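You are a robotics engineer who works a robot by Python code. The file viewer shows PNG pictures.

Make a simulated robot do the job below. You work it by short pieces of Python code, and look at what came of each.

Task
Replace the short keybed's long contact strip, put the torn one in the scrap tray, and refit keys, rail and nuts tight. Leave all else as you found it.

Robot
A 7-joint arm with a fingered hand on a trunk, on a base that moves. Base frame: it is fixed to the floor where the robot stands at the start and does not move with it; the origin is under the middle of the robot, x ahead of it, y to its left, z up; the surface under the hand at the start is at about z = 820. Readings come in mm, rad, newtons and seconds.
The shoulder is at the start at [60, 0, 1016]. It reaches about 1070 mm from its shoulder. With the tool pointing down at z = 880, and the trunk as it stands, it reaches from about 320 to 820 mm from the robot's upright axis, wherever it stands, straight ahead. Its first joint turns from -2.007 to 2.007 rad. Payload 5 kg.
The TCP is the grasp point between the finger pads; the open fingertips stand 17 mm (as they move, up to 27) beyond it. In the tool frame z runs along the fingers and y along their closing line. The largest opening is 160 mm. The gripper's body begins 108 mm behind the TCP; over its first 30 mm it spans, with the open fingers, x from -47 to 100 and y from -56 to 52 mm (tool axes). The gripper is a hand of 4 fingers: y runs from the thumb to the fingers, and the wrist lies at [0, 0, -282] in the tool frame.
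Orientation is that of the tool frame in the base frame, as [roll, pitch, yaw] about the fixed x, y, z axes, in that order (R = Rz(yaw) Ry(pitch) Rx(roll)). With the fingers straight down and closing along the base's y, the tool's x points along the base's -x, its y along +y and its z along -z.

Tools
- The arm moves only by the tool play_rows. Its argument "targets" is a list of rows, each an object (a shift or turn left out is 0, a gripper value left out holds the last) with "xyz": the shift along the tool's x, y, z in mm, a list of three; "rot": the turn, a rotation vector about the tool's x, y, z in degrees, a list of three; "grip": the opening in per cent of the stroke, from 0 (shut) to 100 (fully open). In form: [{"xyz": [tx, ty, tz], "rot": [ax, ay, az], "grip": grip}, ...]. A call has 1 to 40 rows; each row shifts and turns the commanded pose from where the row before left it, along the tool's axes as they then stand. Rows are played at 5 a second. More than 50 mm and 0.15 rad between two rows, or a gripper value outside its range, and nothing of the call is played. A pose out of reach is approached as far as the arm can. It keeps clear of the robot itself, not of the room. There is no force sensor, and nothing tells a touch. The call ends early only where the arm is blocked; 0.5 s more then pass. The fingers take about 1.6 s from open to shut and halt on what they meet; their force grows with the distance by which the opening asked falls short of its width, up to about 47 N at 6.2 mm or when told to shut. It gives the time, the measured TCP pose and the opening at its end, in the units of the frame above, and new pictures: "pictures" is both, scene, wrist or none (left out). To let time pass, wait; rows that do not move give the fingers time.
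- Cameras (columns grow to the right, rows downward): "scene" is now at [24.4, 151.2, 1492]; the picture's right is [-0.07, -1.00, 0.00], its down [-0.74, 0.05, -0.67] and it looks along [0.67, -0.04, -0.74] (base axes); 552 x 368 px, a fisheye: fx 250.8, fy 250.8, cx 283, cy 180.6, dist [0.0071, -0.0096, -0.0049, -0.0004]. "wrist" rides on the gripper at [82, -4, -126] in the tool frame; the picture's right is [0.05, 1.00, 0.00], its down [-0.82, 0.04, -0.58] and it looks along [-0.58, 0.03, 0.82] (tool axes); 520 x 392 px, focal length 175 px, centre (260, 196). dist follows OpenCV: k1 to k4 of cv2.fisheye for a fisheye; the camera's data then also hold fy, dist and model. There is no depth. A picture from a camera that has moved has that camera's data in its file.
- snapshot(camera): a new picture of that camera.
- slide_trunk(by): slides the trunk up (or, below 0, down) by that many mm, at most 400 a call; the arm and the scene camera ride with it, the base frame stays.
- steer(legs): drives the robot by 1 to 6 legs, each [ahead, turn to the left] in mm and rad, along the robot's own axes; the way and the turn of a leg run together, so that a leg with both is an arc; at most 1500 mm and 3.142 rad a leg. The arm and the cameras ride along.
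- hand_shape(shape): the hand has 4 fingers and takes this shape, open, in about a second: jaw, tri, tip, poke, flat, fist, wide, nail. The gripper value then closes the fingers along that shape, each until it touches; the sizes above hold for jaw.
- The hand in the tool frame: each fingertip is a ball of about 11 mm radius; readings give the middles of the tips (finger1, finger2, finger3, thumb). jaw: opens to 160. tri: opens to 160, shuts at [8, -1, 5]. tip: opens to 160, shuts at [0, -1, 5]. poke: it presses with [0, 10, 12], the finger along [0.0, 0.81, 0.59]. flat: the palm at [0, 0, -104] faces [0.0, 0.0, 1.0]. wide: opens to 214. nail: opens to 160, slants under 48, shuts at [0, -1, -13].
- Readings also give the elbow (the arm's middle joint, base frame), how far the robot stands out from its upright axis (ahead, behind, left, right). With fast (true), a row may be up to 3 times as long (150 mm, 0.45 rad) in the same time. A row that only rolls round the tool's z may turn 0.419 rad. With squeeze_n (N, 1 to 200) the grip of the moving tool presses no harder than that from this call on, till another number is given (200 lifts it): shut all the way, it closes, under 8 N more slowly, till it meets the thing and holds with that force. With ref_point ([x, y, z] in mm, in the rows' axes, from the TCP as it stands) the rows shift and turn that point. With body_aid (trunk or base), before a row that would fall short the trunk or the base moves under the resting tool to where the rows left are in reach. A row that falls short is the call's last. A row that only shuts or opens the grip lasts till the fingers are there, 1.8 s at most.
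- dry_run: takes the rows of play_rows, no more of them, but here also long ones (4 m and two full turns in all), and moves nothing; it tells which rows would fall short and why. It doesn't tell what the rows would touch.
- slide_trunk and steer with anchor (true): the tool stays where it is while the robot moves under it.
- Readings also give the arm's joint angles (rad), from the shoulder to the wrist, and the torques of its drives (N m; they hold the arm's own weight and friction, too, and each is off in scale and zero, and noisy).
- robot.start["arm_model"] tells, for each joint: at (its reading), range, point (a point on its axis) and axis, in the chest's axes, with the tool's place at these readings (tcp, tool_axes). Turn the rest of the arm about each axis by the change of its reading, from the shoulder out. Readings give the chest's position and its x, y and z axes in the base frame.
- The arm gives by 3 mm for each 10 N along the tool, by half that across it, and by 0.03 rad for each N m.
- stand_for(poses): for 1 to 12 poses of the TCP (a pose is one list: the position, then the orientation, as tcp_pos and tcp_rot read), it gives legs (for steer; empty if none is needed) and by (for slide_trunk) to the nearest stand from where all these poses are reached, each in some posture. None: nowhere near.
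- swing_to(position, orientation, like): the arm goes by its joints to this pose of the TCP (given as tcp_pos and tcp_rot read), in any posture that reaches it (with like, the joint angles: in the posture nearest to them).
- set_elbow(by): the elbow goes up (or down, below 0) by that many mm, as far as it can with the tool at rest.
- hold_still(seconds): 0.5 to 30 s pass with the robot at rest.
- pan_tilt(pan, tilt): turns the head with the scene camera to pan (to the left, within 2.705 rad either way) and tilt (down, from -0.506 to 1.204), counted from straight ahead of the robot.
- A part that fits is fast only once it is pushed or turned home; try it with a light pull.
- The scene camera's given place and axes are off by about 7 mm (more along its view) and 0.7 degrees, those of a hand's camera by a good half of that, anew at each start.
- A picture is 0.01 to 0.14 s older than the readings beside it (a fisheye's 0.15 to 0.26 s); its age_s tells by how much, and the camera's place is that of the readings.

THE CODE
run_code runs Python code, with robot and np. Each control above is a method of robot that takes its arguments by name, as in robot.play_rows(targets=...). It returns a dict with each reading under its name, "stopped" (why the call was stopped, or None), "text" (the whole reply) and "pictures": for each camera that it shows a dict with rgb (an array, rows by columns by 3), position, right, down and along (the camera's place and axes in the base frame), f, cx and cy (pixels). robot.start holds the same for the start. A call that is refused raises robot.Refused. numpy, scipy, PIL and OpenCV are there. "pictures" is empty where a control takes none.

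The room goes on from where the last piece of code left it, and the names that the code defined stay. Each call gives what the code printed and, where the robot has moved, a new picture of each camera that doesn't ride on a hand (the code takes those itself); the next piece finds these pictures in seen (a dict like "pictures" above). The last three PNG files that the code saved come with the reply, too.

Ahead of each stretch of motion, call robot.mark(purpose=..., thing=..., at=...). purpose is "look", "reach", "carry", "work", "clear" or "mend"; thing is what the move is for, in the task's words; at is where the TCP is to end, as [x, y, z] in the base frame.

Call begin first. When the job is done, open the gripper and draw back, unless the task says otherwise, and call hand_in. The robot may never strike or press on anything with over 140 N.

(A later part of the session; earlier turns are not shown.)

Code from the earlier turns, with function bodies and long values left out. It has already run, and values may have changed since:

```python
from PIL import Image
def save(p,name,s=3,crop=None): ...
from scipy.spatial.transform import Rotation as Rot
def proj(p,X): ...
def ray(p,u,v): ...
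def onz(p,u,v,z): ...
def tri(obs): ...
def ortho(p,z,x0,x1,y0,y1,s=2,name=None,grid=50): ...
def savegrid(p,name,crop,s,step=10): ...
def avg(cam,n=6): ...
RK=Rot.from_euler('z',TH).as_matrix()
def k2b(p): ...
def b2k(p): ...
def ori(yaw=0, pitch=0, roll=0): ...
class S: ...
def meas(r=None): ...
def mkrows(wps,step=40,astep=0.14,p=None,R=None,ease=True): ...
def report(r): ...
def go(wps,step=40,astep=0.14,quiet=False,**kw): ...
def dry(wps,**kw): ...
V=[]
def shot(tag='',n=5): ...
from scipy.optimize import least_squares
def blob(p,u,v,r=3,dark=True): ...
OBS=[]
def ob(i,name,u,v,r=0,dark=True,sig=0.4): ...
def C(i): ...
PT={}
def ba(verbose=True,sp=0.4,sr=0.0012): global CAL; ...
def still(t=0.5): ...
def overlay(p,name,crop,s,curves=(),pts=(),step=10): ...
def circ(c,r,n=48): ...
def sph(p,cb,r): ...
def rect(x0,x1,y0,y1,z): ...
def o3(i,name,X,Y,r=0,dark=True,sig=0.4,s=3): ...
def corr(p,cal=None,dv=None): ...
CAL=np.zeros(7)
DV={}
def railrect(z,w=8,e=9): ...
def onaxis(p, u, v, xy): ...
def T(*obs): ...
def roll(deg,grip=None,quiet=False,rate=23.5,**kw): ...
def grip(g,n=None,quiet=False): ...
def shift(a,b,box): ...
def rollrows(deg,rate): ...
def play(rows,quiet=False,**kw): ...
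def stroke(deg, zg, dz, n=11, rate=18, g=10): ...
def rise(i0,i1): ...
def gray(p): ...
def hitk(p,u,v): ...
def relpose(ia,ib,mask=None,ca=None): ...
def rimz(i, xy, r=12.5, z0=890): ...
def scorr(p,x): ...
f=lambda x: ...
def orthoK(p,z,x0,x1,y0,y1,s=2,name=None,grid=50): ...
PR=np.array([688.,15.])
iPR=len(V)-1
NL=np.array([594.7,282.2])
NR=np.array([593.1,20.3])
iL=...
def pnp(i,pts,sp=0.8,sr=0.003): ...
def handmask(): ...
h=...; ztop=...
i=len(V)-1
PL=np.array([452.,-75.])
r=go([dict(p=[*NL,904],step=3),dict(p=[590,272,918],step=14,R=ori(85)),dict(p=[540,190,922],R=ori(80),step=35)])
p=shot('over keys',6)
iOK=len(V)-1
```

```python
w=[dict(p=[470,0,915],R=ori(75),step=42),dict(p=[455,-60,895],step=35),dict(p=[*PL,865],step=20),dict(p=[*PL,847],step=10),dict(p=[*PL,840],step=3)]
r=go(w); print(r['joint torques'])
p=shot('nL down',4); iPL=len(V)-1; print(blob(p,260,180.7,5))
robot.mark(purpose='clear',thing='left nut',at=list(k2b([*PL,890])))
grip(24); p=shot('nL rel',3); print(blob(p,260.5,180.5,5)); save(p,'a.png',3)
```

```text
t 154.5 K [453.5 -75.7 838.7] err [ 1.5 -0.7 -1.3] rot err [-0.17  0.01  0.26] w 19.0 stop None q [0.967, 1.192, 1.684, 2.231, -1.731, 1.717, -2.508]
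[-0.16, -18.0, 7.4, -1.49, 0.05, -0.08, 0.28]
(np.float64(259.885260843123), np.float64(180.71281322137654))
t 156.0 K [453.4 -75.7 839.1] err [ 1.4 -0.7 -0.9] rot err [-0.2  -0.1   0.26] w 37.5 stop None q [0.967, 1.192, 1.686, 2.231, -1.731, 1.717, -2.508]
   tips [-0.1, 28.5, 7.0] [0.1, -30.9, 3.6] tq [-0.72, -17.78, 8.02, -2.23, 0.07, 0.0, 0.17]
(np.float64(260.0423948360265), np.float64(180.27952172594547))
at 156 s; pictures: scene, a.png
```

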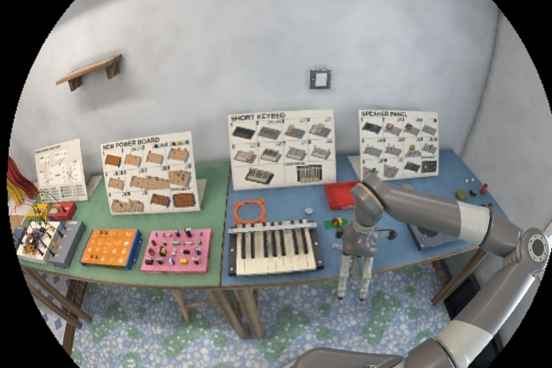

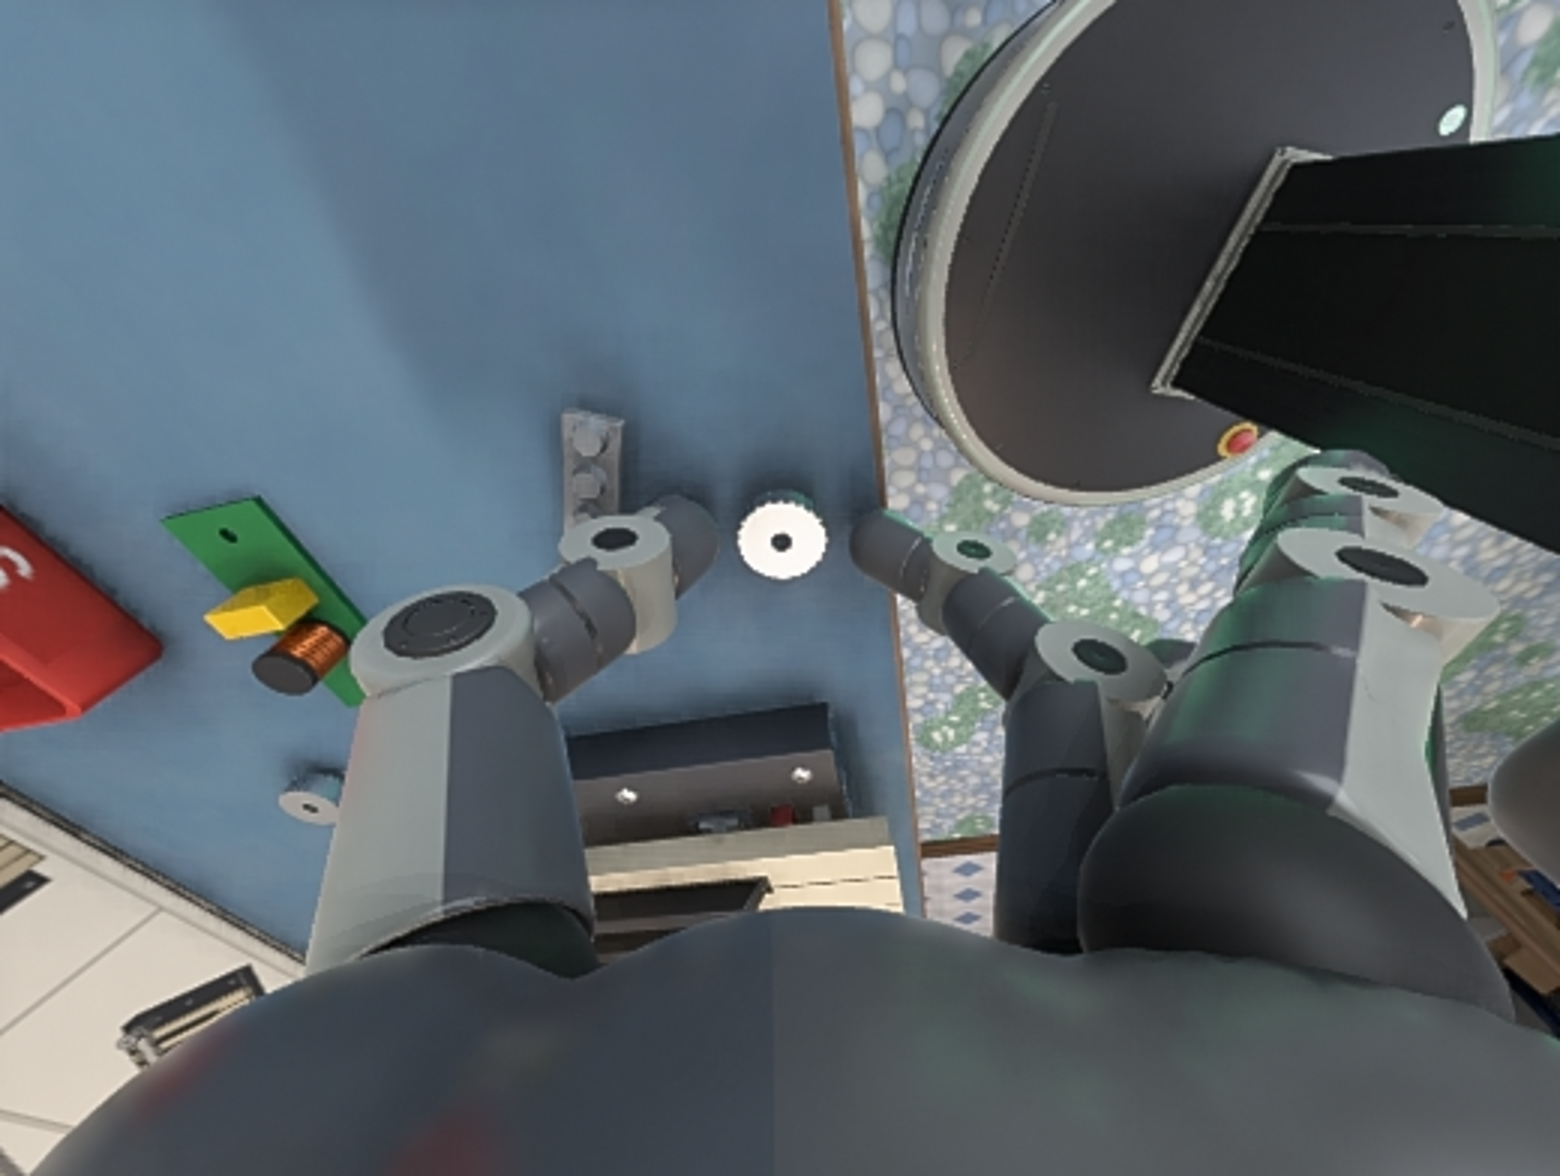

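```python
p=shot('side',10); i=len(V)-1
o3(i,'scrMR',626,795); o3(i,'scrFR',801,775); o3(i,'g2',228,535,3)
o3(iOK,'r1',478,454,4); o3(iOK,'r4',287,485,4)
savegrid(p,'a.png',(185,228,315,310),11)
# pins seen from several views
pinobs={4:{'E2':(284.5,131.7),'D#2':(283.9,118.3),'D2':(283.5,102),'C#2':(282.7,83.8),'C2':(282,65.7),'B':(281,44.9),'A#':(280.5,22.7)}}
ba(verbose=['nutR','nutL','r1','r2','scrMR','scrFR'],sp=0.6,sr=0.002)
orthoK(C(iOK),867.5,425,640,60,240,5,'b.png',grid=10); orthoK(C(1),867.5,425,640,20,290,5,'c.png',grid=10)
```

```text
cal [-3.94  0.02 -2.38] [-0.25 -0.23  0.15] 0.0031 sd [0.55 0.38 1.36] [0.1  0.08 0.08] cost 21.7 65
nutL [594.9 282.  888.1] [0.4 0.5 1.5] [(0, (0.1, -0.1)), (1, (-0.5, 0.1)), (3, (0.0, -0.0)), (5, (-0.0, 0.2)), (20, (-0.2, -0.1))]
nutR [593.1  20.3 888.5] [0.3 0.3 1.5] [(1, (-0.1, 0.3)), (3, (-0.0, -0.2)), (4, (0.0, -0.0)), (5, (-0.0, -0.1)), (6, (0.2, 0.2))]
r1 [672.2 181.4 826.5] [0.4 0.4 1.5] [(0, (-0.2, -0.1)), (1, (-0.1, 0.0)), (3, (0.1, 0.0)), (5, (0.1, -0.0)), (8, (0.1, -0.1)), (20, (0.2, 0.0)), (22, (-0.0, 0.2)), (30, (0.1, 0.0))]
r2 [668.8 275.4 826.4] [0.4 0.5 1.6] [(0, (-0.2, -0.2)), (1, (0.1, 0.1)), (5, (0.0, 0.0)), (8, (0.2, 0.1)), (20, (0.0, -0.1)), (22, (-0.1, -0.1))]
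scrFR [466.8  19.1 845.8] [0.4 0.4 1.5] [(0, (0.5, 0.1)), (1, (-0.4, -0.8)), (3, (-0.1, 0.2)), (4, (0.1, -0.2)), (5, (-0.1, 0.3)), (8, (-0.3, 0.1)), (33, (-0.0, -0.1))]
scrMR [536.7  18.4 845.7] [0.3 0.3 1.5] [(1, (0.1, 0.3)), (3, (0.1, 0.3)), (4, (-0.1, 0.1)), (5, (0.2, 0.1)), (8, (0.3, -0.0)), (6, (-0.1, -0.6)), (33, (0.4, -0.0))]
at 156 s; pictures: a.png, b.png, c.png
```

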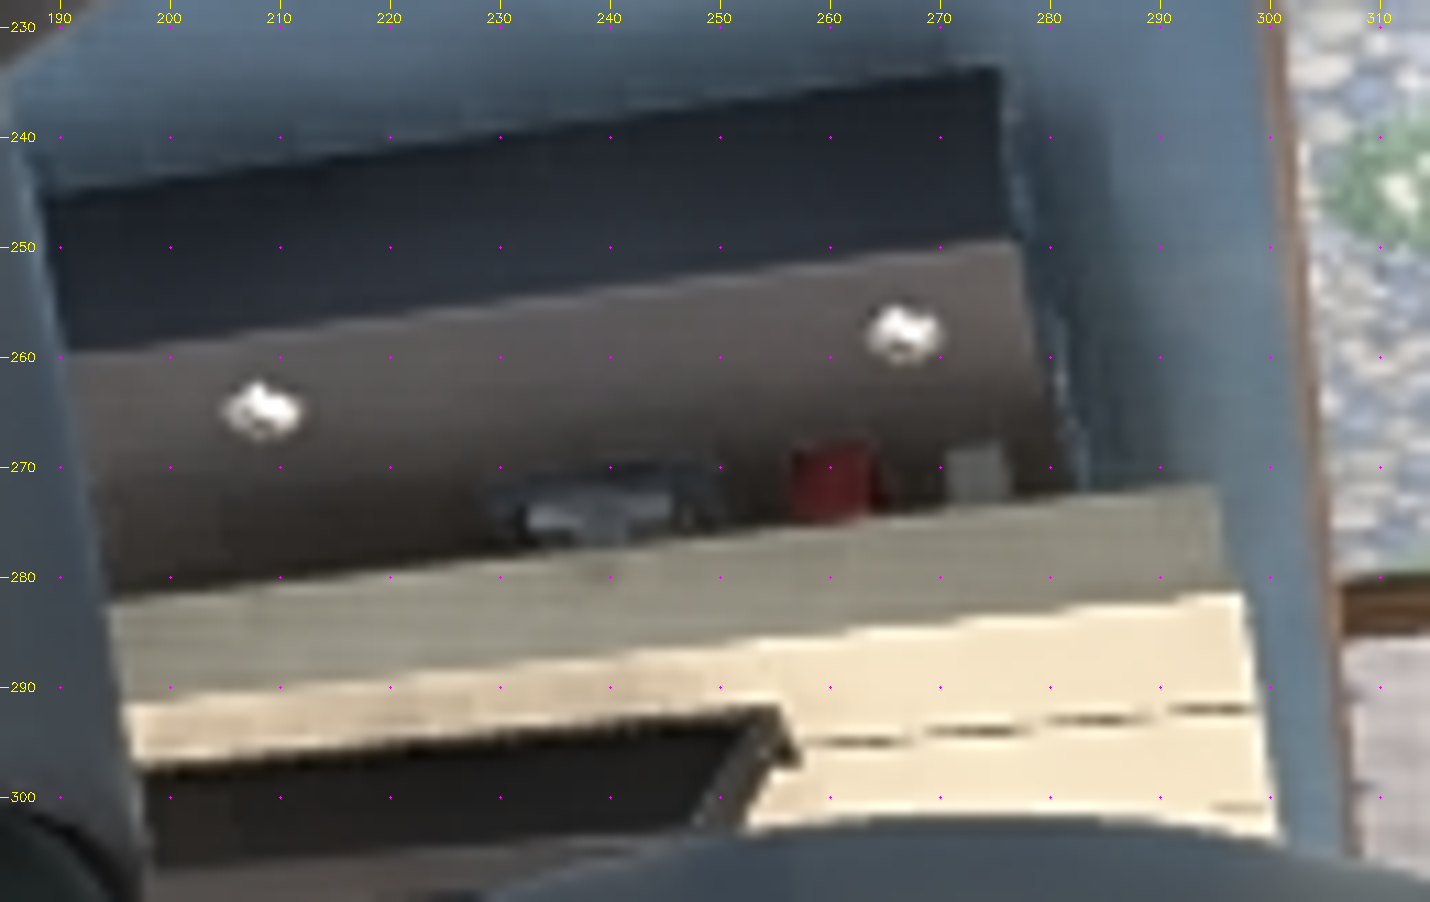

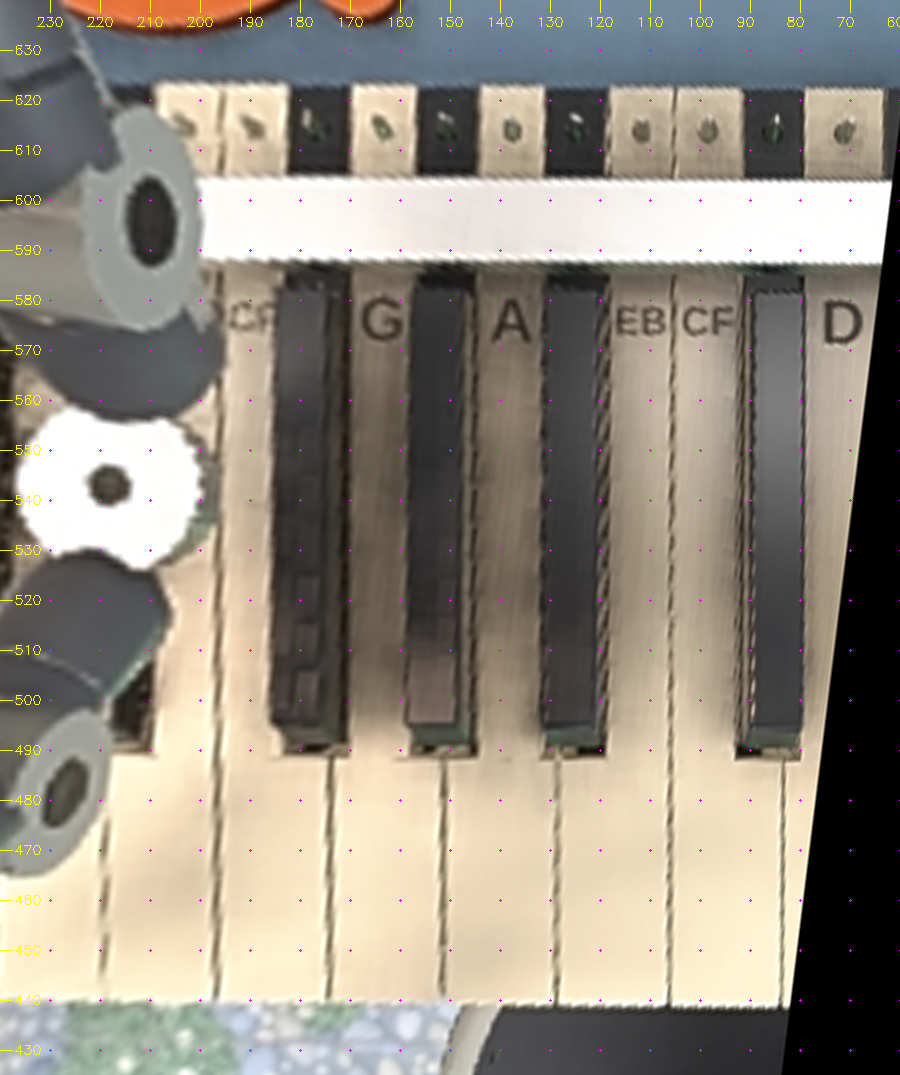

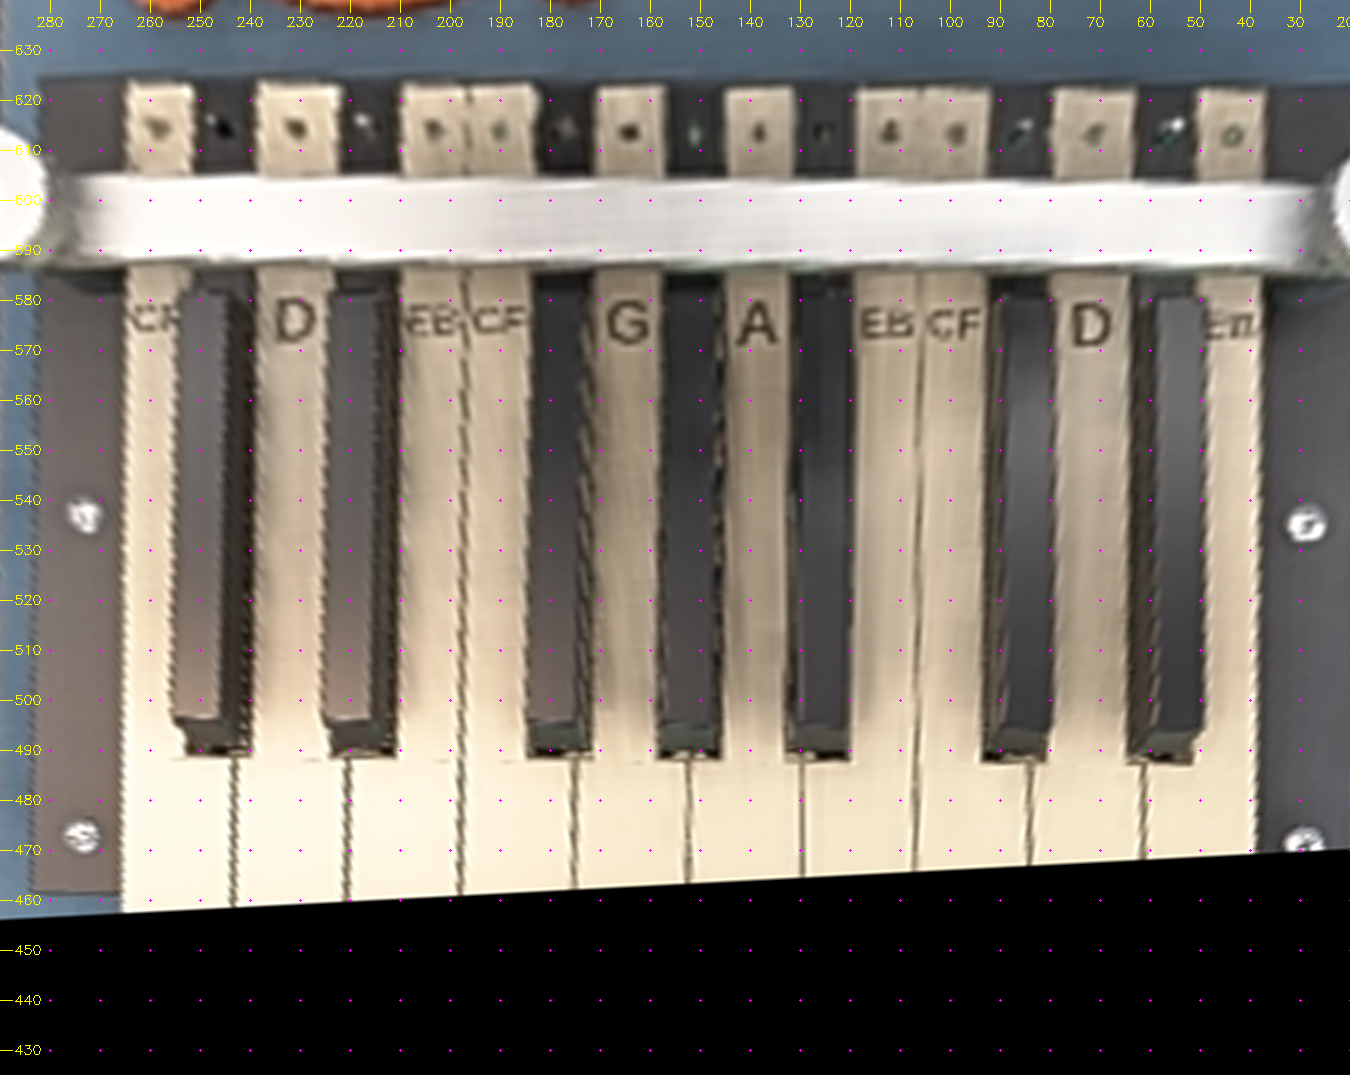

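```python
print(onaxis(C(i),297.3,281.5,[438.2,38.5]),onaxis(C(i),295,271.3,[438.2,38.5]),onaxis(C(i),275.2,233.5,[453.6,8]),onaxis(C(i),277,249.5,[453.6,8]))
RK_old=RK.copy(); TH=np.radians(20.0); RK=Rot.from_euler('z',TH).as_matrix()
cv=lambda a: b2k(np.array([*a[:2],0.])@RK_old.T)[:2]
NR,NL,PR,PL=map(cv,(NR,NL,PR,PL)); print(NR,NL,PR,PL,b2k(PT['nutR']),b2k(PT['nutL']))
for n,y in dict(BC=106.3,AB=129,GA=151.7,FG=174.4,EF=197.1).items(): print(n,cv([470,y]))
print([cv([613.6,y]) for y in (98.5,111.8,124.8,137.8,151,164,177,190,203)],cv([438.8,150]),cv([623,150]),cv([489,150]))
robot.mark(purpose='reach',thing='rail',at=list(k2b([593,110,890])))
r=go([dict(p=[*PL,865],step=12),dict(p=[470,-55,915],R=ori(50)),dict(p=[593,110,925],R=ori(-90))])
r=robot.hand_shape(shape='nail'); S.last=r; print(r['fingertips'],r['width'])
r=grip(19); print(r['fingertips'])
p=shot('nail',6); save(p,'a.png',3); sc=avg('scene'); save(sc,'s.png',8,(240,130,360,260))
```

```text
[437.15  38.5  866.18] [437.76  38.5  854.18] [453.58   8.   821.34] [453.12   8.05 844.74]
[592.94  24.44] [592.72 286.34] [687.88  19.8 ] [452.51 -71.84] [592.94  24.4  888.45] [592.94 286.11 888.14]
BC [469.25 109.58]
AB [469.09 132.28]
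GA [468.93 154.98]
FG [468.77 177.68]
EF [468.61 200.38]
[array([612.9 , 102.78]), array([612.8 , 116.08]), array([612.71, 129.08]), array([612.62, 142.08]), array([612.53, 155.28]), array([612.44, 168.28]), array([612.35, 181.28]), array([612.26, 194.28]), array([612.17, 207.28])] [437.74 153.06] [621.94 154.35] [487.94 153.41]
t 161.5 K [592.9 111.1 923.7] err [-0.1  1.1 -1.3] rot err [-0.29  0.03 -0.05] w 37.6 stop None q [0.311, 1.155, 1.653, 1.66, -1.796, 1.97, 0.38]
[[30.6, 124.8, -14.6], [0.3, 90.1, 6.5], [-29.9, 125.3, -14.9], [0.2, -88.0, 6.3]] 160.0
t 165.3 K [592.9 111.  923.8] err [-0.1  1.  -1.2] rot err [-0.11  0.03  0.18] w 31.6 stop None q [0.312, 1.155, 1.655, 1.662, -1.796, 1.969, 0.379]
   tips [-1.1, 24.0, -12.4] [-0.7, -28.9, -12.1] tq [-1.42, -23.88, 8.49, -2.5, -0.13, -0.21, 0.28]
[[30.1, 119.3, -11.4], [-1.1, 24.0, -12.4], [-30.2, 124.1, -13.7], [-0.7, -28.9, -12.1]]
at 165 s; pictures: scene, a.png, s.png
```

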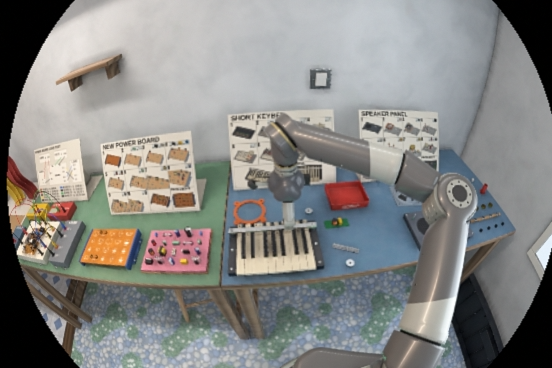

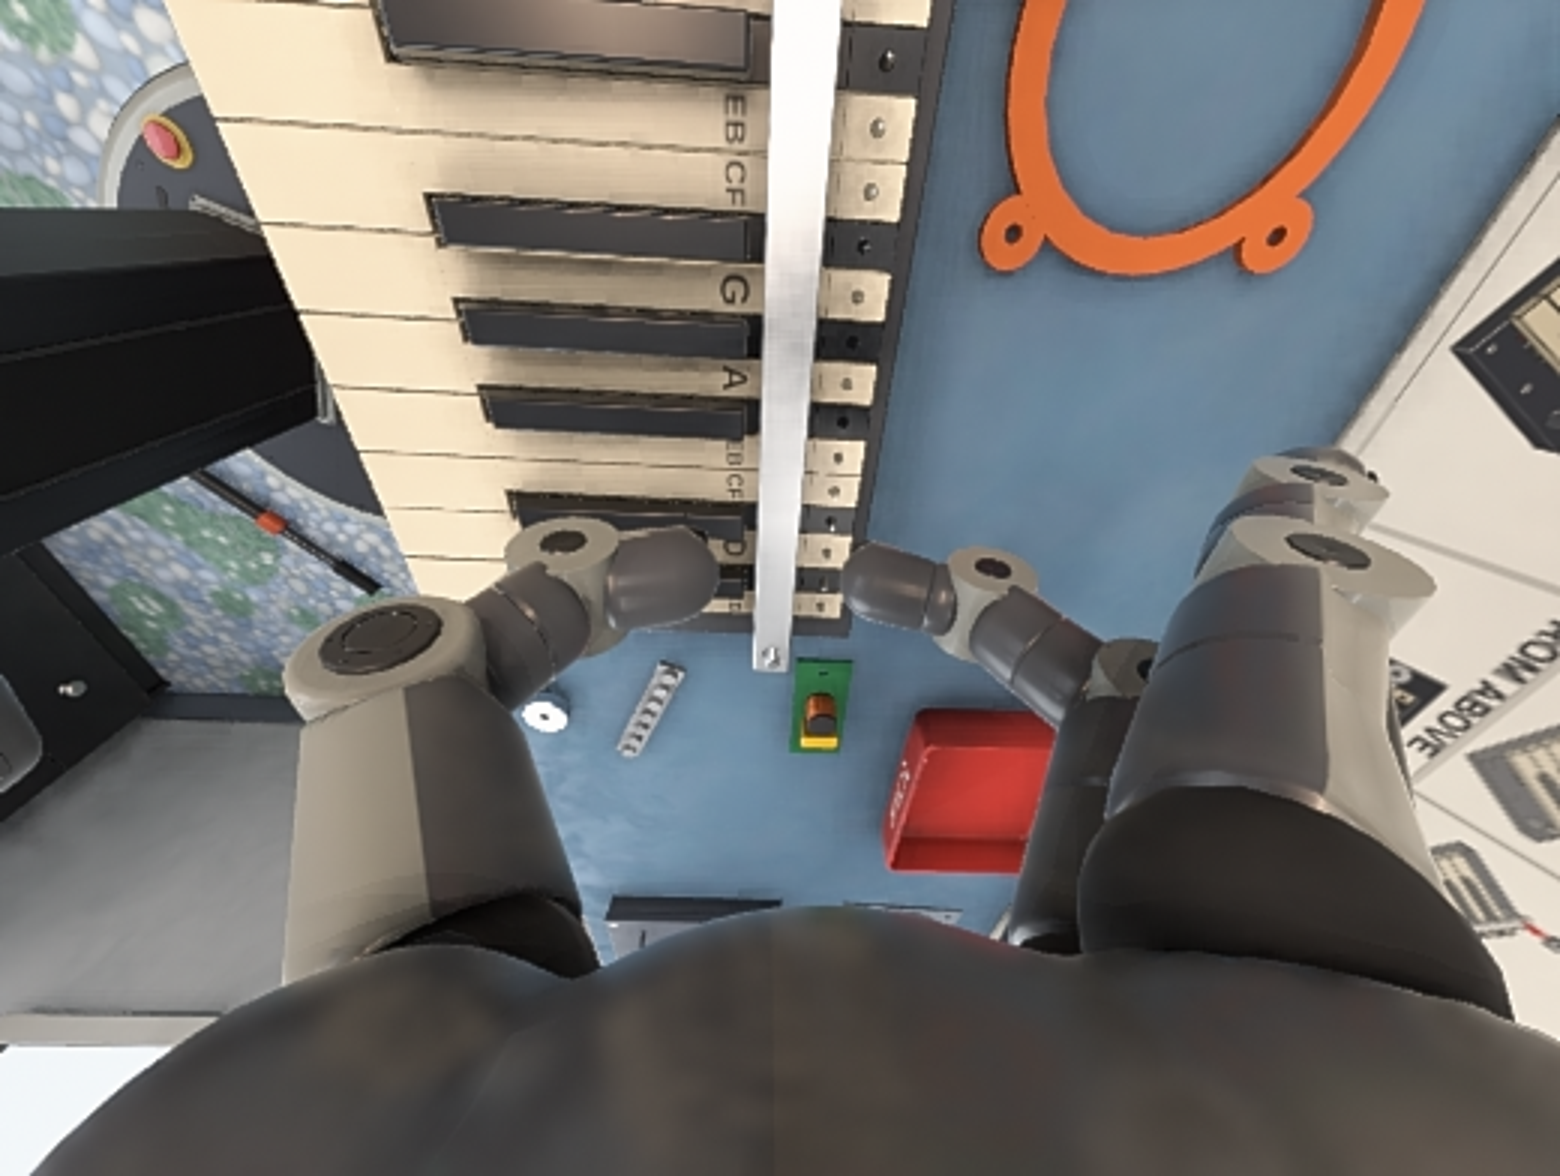

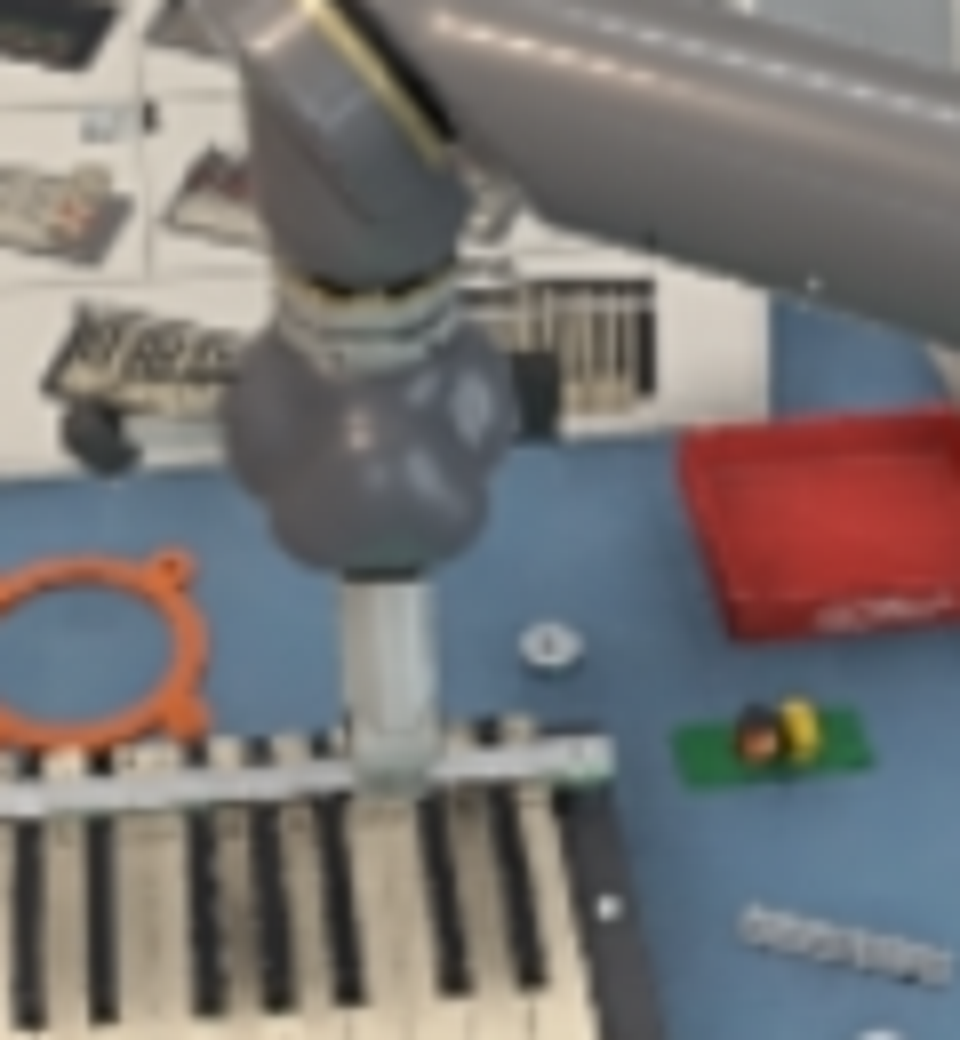

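```python
iN=len(V)-1; p=C(iN); tb=p['tp']+np.array([[0,24.3,-12.4],[0,-28.6,-12.1]])@p['tR'].T
overlay(p,'a.png',(190,160,330,225),11,[sph(p,tb[0],9.7),sph(p,tb[1],11.8)],step=5)
names=['C2','B','A#','A','G#','G','F#','F','E1']
PINY=dict(zip(names,[102.8,116.1,129.1,142.1,155.3,168.3,181.3,194.3,207.3]))
overlay(p,'b.png',(235,0,330,230),6,[],[[612.6,y,867] for y in PINY.values()])
```

```text
at 165 s; pictures: a.png, b.png
```

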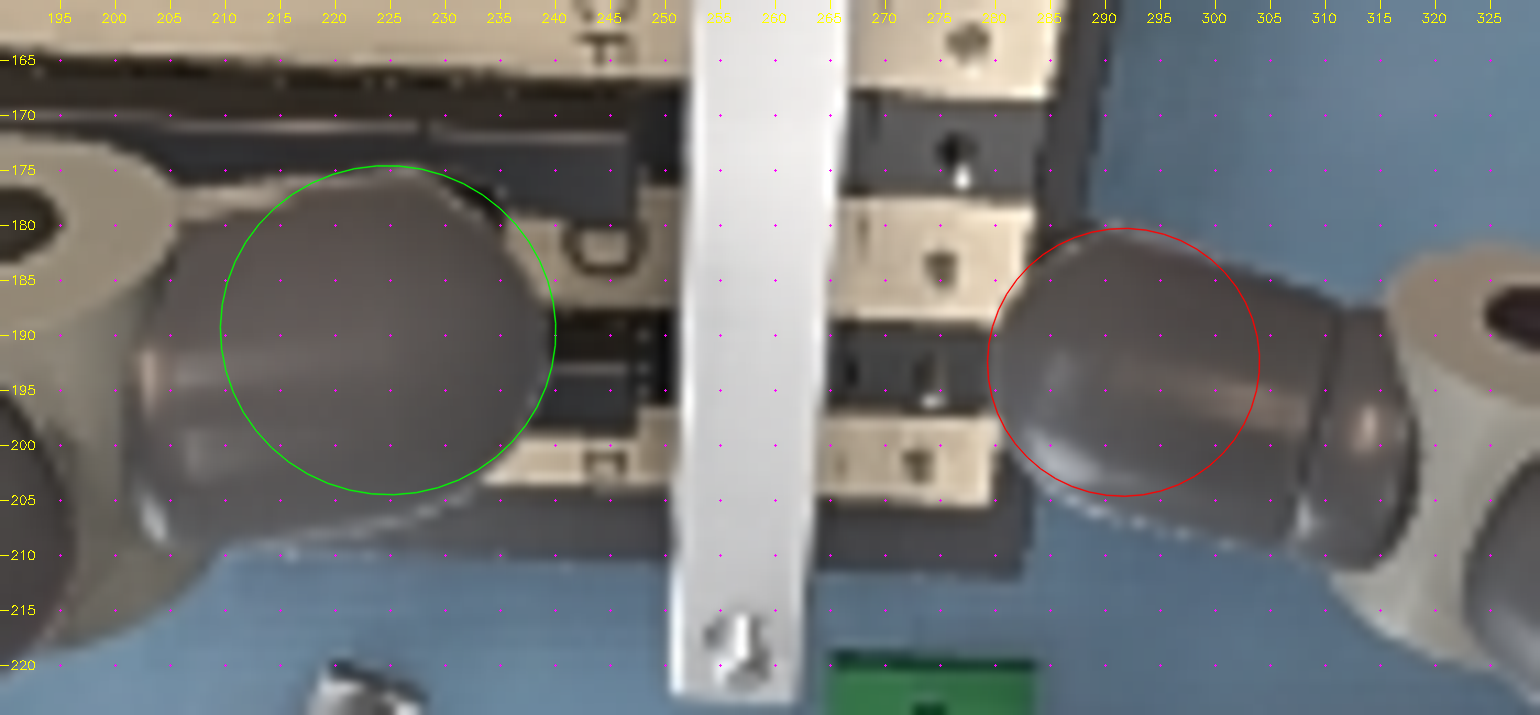

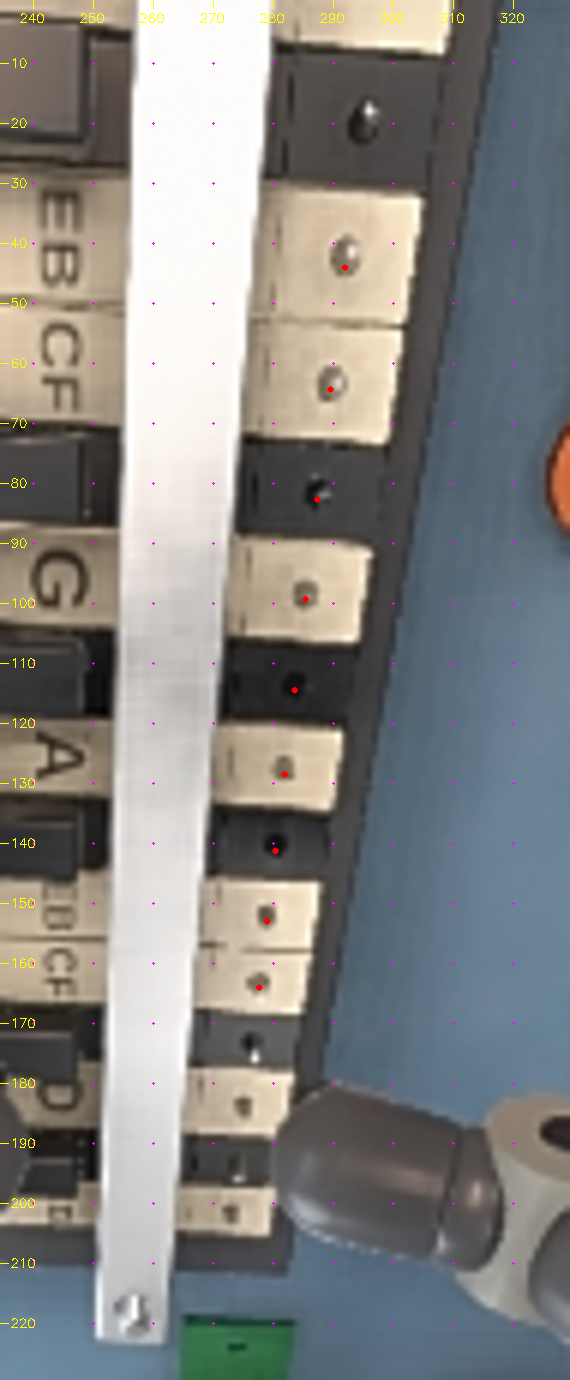

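```python
o3(iN,'r1',1013,234,4); o3(iN,'r4',1276,235,4)
for n,(u,v) in dict(E1=(292,42),F=(289.8,63.3),G=(285.5,98.5),A=(282,127.5),B=(279,152),C2=(277.6,163.2)).items(): ob(iN,'pin'+n,u,v,sig=0.5)
for n,(u,v) in dict(C2=(282,65.7),B=(281,44.9)).items(): ob(4,'pin'+n,u,v,sig=0.5)
for n,(X,Y) in dict(C2=(474,199),B=(495,257),A=(530,351),G=(559,431),F=(584,498)).items(): o3(iOK,'pin'+n,X,Y,sig=0.5)
for n,(u,v) in dict(C2=(225,148),B=(234,148.7),A=(252,149.5),G=(269.8,150.5),F=(287.5,151.5),E1=(296.5,152)).items(): ob(1,'pin'+n,u,v,sig=0.5)
ba(verbose=['pinE1','pinF','pinG','pinA','pinB','pinC2','nutR','nutL'],sp=0.7,sr=0.002)
savegrid(V[iPR],'a.png',(95,35,275,145),8,5)
```

```text
cal [-4.11  0.11 -2.39] [-0.24 -0.24  0.15] 0.0027 sd [0.51 0.37 1.46] [0.1  0.08 0.08] cost 22.0 86
nutL [593.  286.2 888.2] [0.4 0.5 1.6] [(0, (0.1, -0.1)), (1, (-0.5, 0.1)), (3, (0.1, 0.0)), (5, (-0.1, 0.2)), (20, (-0.1, -0.1))]
nutR [592.9  24.4 888.6] [0.3 0.3 1.6] [(1, (-0.1, 0.2)), (3, (-0.0, -0.2)), (4, (0.0, -0.0)), (5, (-0.1, -0.1)), (6, (0.1, 0.2))]
pinA [613.  142.3 866.4] [0.6 0.4 2.2] [(34, (-0.0, -0.0)), (30, (0.1, 0.0)), (1, (-0.1, 0.1))]
pinB [612.9 116.4 866.8] [0.5 0.4 2. ] [(34, (0.1, 0.1)), (4, (-0.0, -0.1)), (30, (0.0, -0.1)), (1, (0.1, -0.0))]
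pinC2 [613.1 102.7 866.3] [0.5 0.4 2.1] [(34, (0.2, 0.1)), (4, (-0.1, -0.0)), (30, (0.2, 0.1)), (1, (-0.3, 0.1))]
pinE1 [612.9 207.9 866.3] [0.7 0.8 3.8] [(34, (-0.0, -0.0)), (1, (-0.0, 0.0))]
pinF [613.1 194.4 866.3] [0.5 0.6 2.3] [(34, (-0.1, -0.1)), (30, (0.0, -0.0)), (1, (-0.1, 0.1))]
pinG [612.9 168.3 866.9] [0.6 0.5 2.2] [(34, (-0.1, -0.1)), (30, (0.0, -0.0)), (1, (-0.1, 0.2))]
at 165 s; pictures: a.png
```

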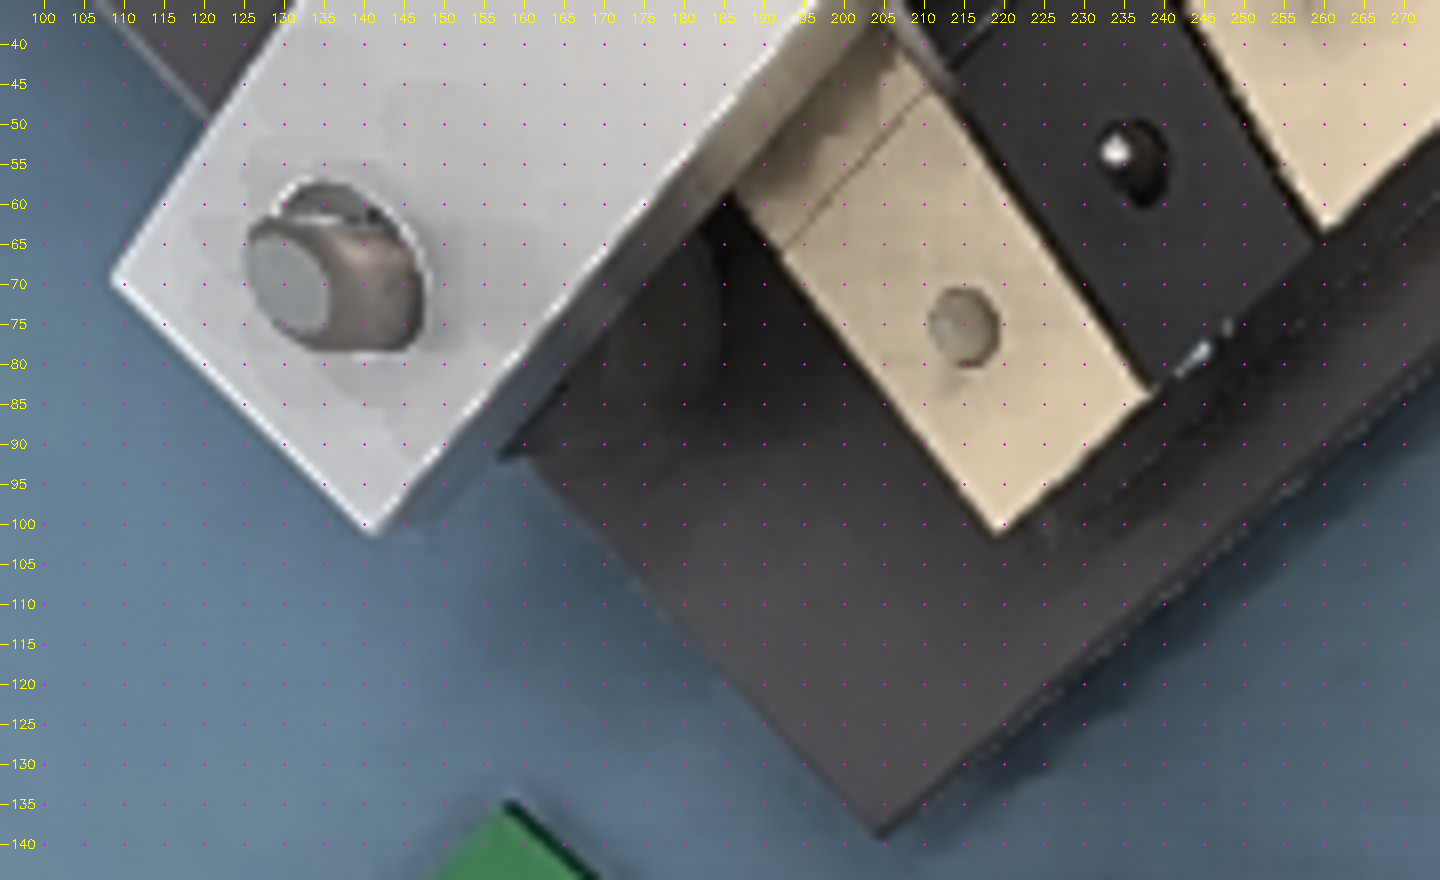

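```python
ob(iPR,'kErr',219.2,101.6); ob(4,'kErr',293.5,137.2); ob(8,'kErr',238,187.4); ob(iN,'kErr',279.7,205.6)
ob(iPR,'baseRR',204.5,138.7); ob(4,'baseRR',299.2,154.8); ob(8,'baseRR',223.5,155.5); ob(5,'baseRR',259.3,104.6); ob(iN,'baseRR',282.5,212)
ob(iPR,'railRR',141,101.4); ob(iN,'railRR',261.9,223.6); ob(8,'railRR',251.2,163.6)
ob(iPR,'railFR',108.2,69.4); ob(iN,'railFR',250.6,222.6); ob(8,'railFR',268.7,160.2)
ba(verbose=['kErr','baseRR','railRR','railFR'],sp=0.7,sr=0.002)
a=b2k(PT['railRR']); print(onaxis(C(iPR),156.7,91.8,a[:2]),'stud top',onaxis(C(iPR),130.5,70,NR),'pin',onaxis(C(iPR),215,75.5,[612.9,47.8]))
```

```text
cal [-3.93  0.02 -2.43] [-0.28 -0.23  0.15] 0.0029 sd [0.47 0.35 1.46] [0.09 0.08 0.08] cost 27.2 101
baseRR [632.   11.2 845. ] [0.3 0.4 1.7] [(18, (-0.1, 0.1)), (4, (-0.0, 0.0)), (8, (-0.2, -0.2)), (5, (-0.4, 0.1)), (34, (-0.1, -0.1))]
kErr [622.   41.2 866.8] [0.3 0.4 1.7] [(18, (-0.2, 0.1)), (4, (0.1, -0.2)), (8, (-0.2, 0.1)), (34, (-0.2, -0.2))]
railFR [584.2  13.5 874.7] [0.3 0.4 1.6] [(18, (0.1, -0.3)), (34, (0.2, 0.6)), (8, (-0.3, -0.2))]
railRR [599.9  13.7 875.1] [0.3 0.4 1.6] [(18, (0.1, 0.1)), (34, (0.1, 0.1)), (8, (0.5, 0.0))]
[597.7   14.84 857.08] stud top [592.87  24.5  882.11] pin [612.97  47.76 867.68]
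at 165 s; pictures: none, as the robot has not moved
```

```python
print(b2k(onz(C(iN),252.5,165,875)),b2k(onz(C(iN),266.7,165,875)),b2k(onz(C(iN),256.7,20,875)),b2k(onz(C(iN),278.7,20,875)))
GR=np.array([593.4,109.5,869.3])
robot.mark(purpose='reach',thing='rail',at=list(k2b(GR)))
r=go([dict(p=GR+[0,0,14],step=18),dict(p=GR,step=5)]); print(r['joint torques'])
p=shot('rail open',4); iRo=len(V)-1; save(p,'a.png',6,(150,110,370,260))
r=grip(0,10); print(r['fingertips'])
p=shot('rail grip',6); iRg=len(V)-1; save(p,'b.png',6,(150,110,370,260))
```

```text
[584.26 103.02 875.  ] [599.91 103.83 875.  ] [584.35 217.63 875.  ] [600.22 218.43 875.  ]
t 166.9 K [592.6 110.8 869.8] err [-0.8  1.3  0.5] rot err [-0.11 -0.03  0.18] w 30.7 stop None q [0.314, 1.237, 1.606, 1.721, -1.845, 1.89, 0.452]
[-0.48, -23.59, 8.02, -1.41, -0.19, -0.14, 0.35]
t 168.8 K [593.  110.6 869.4] err [-0.4  1.1  0.1] rot err [-0.11  0.03  0.12] w 7.8 stop None q [0.314, 1.239, 1.606, 1.719, -1.845, 1.89, 0.452]
   tips [0.0, 12.9, -12.3] [0.3, -18.1, -14.2] tq [-1.12, -24.71, 8.51, -1.68, 0.5, 0.14, 0.16]
[[29.8, 113.2, -5.7], [0.0, 12.9, -12.3], [-29.8, 110.0, -3.0], [0.3, -18.1, -14.2]]
at 169 s; pictures: scene, a.png, b.png
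```

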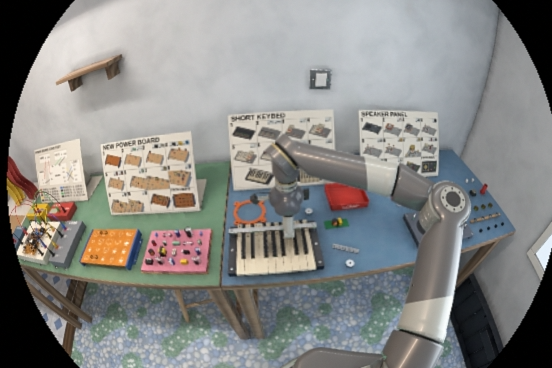

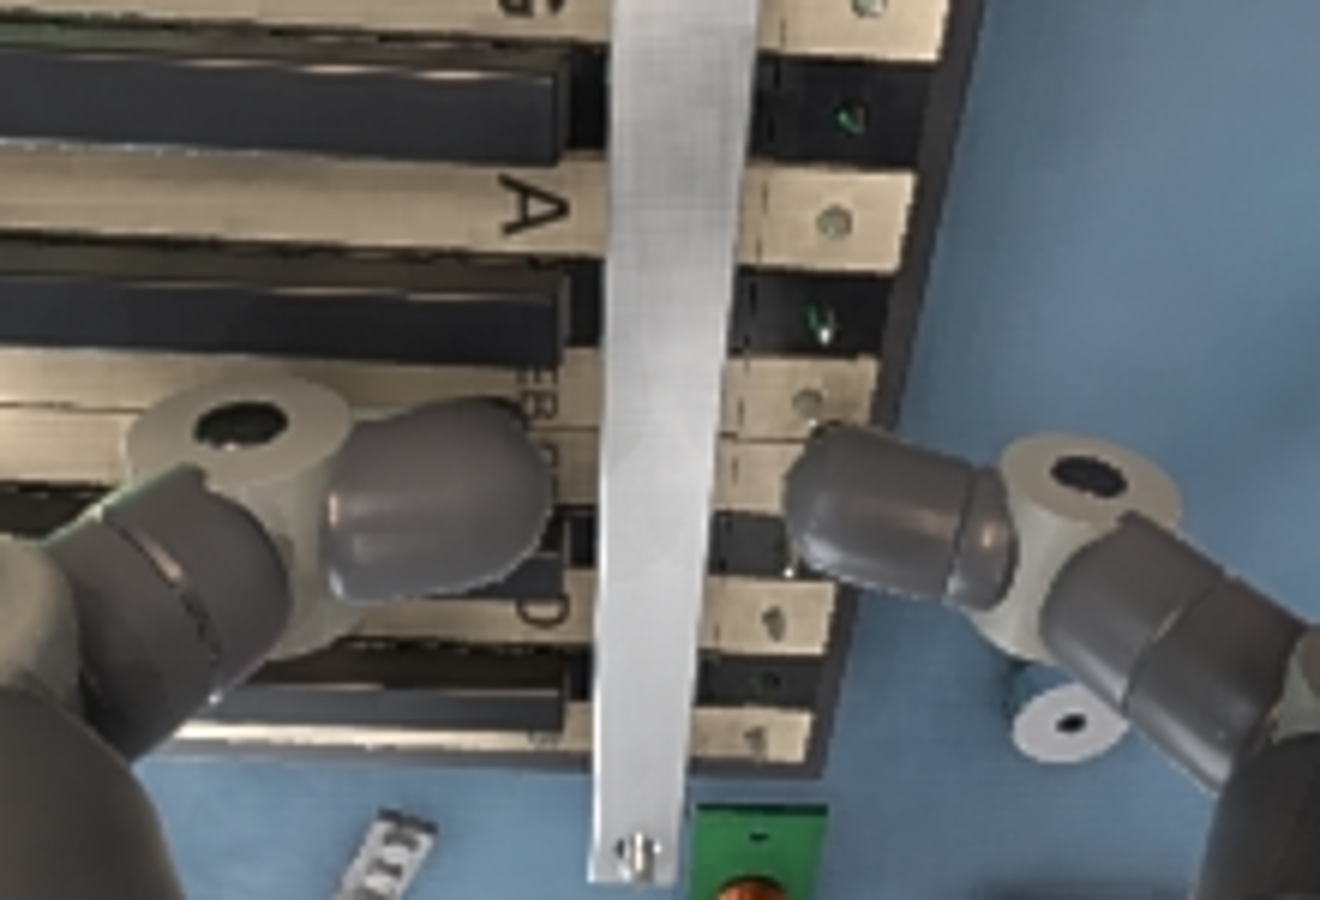

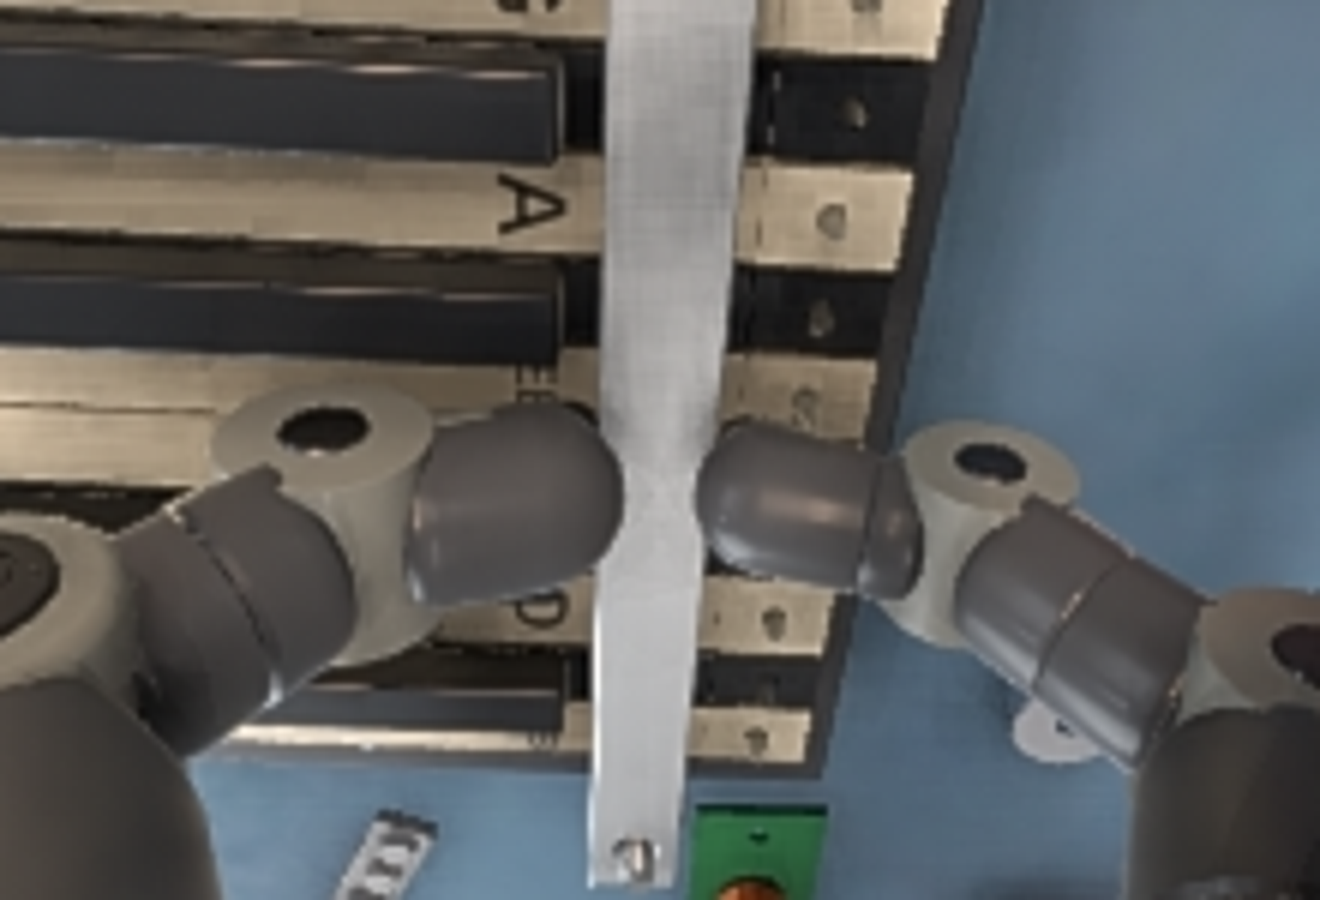

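```python
robot.mark(purpose='work',thing='rail',at=list(k2b(GR+[0,0,20])))
r=go([dict(p=GR+[0,0,6],step=2)]); print(r['fingertips'],r['joint torques'])
p=shot('rail lift',6); iRl=len(V)-1
def side(a,b,name,crop,s):
    ims=[np.array(Image.fromarray(q['rgb']).crop(crop).resize(((crop[2]-crop[0])*s,(crop[3]-crop[1])*s),Image.BICUBIC)) for q in (a,b)]
    Image.fromarray(np.hstack(ims)).save(name)
side(V[iRg],V[iRl],'a.png',(200,0,330,270),5)
sc=avg('scene'); save(sc,'s.png',10,(215,180,345,280))
```

```text
t 169.7 K [593.9 109.  874.2] err [ 0.5 -0.5 -1.1] rot err [-0.11  0.03  0.12] w 6.6 stop None q [0.316, 1.229, 1.609, 1.716, -1.836, 1.895, 0.445]
[[29.3, 95.7, 4.2], [-0.3, 13.3, -11.0], [-30.2, 101.3, 1.9], [0.3, -18.1, -14.2]] [-0.88, -25.68, 9.49, -1.55, 0.28, 0.06, 0.24]
at 170 s; pictures: scene, a.png, s.png
```

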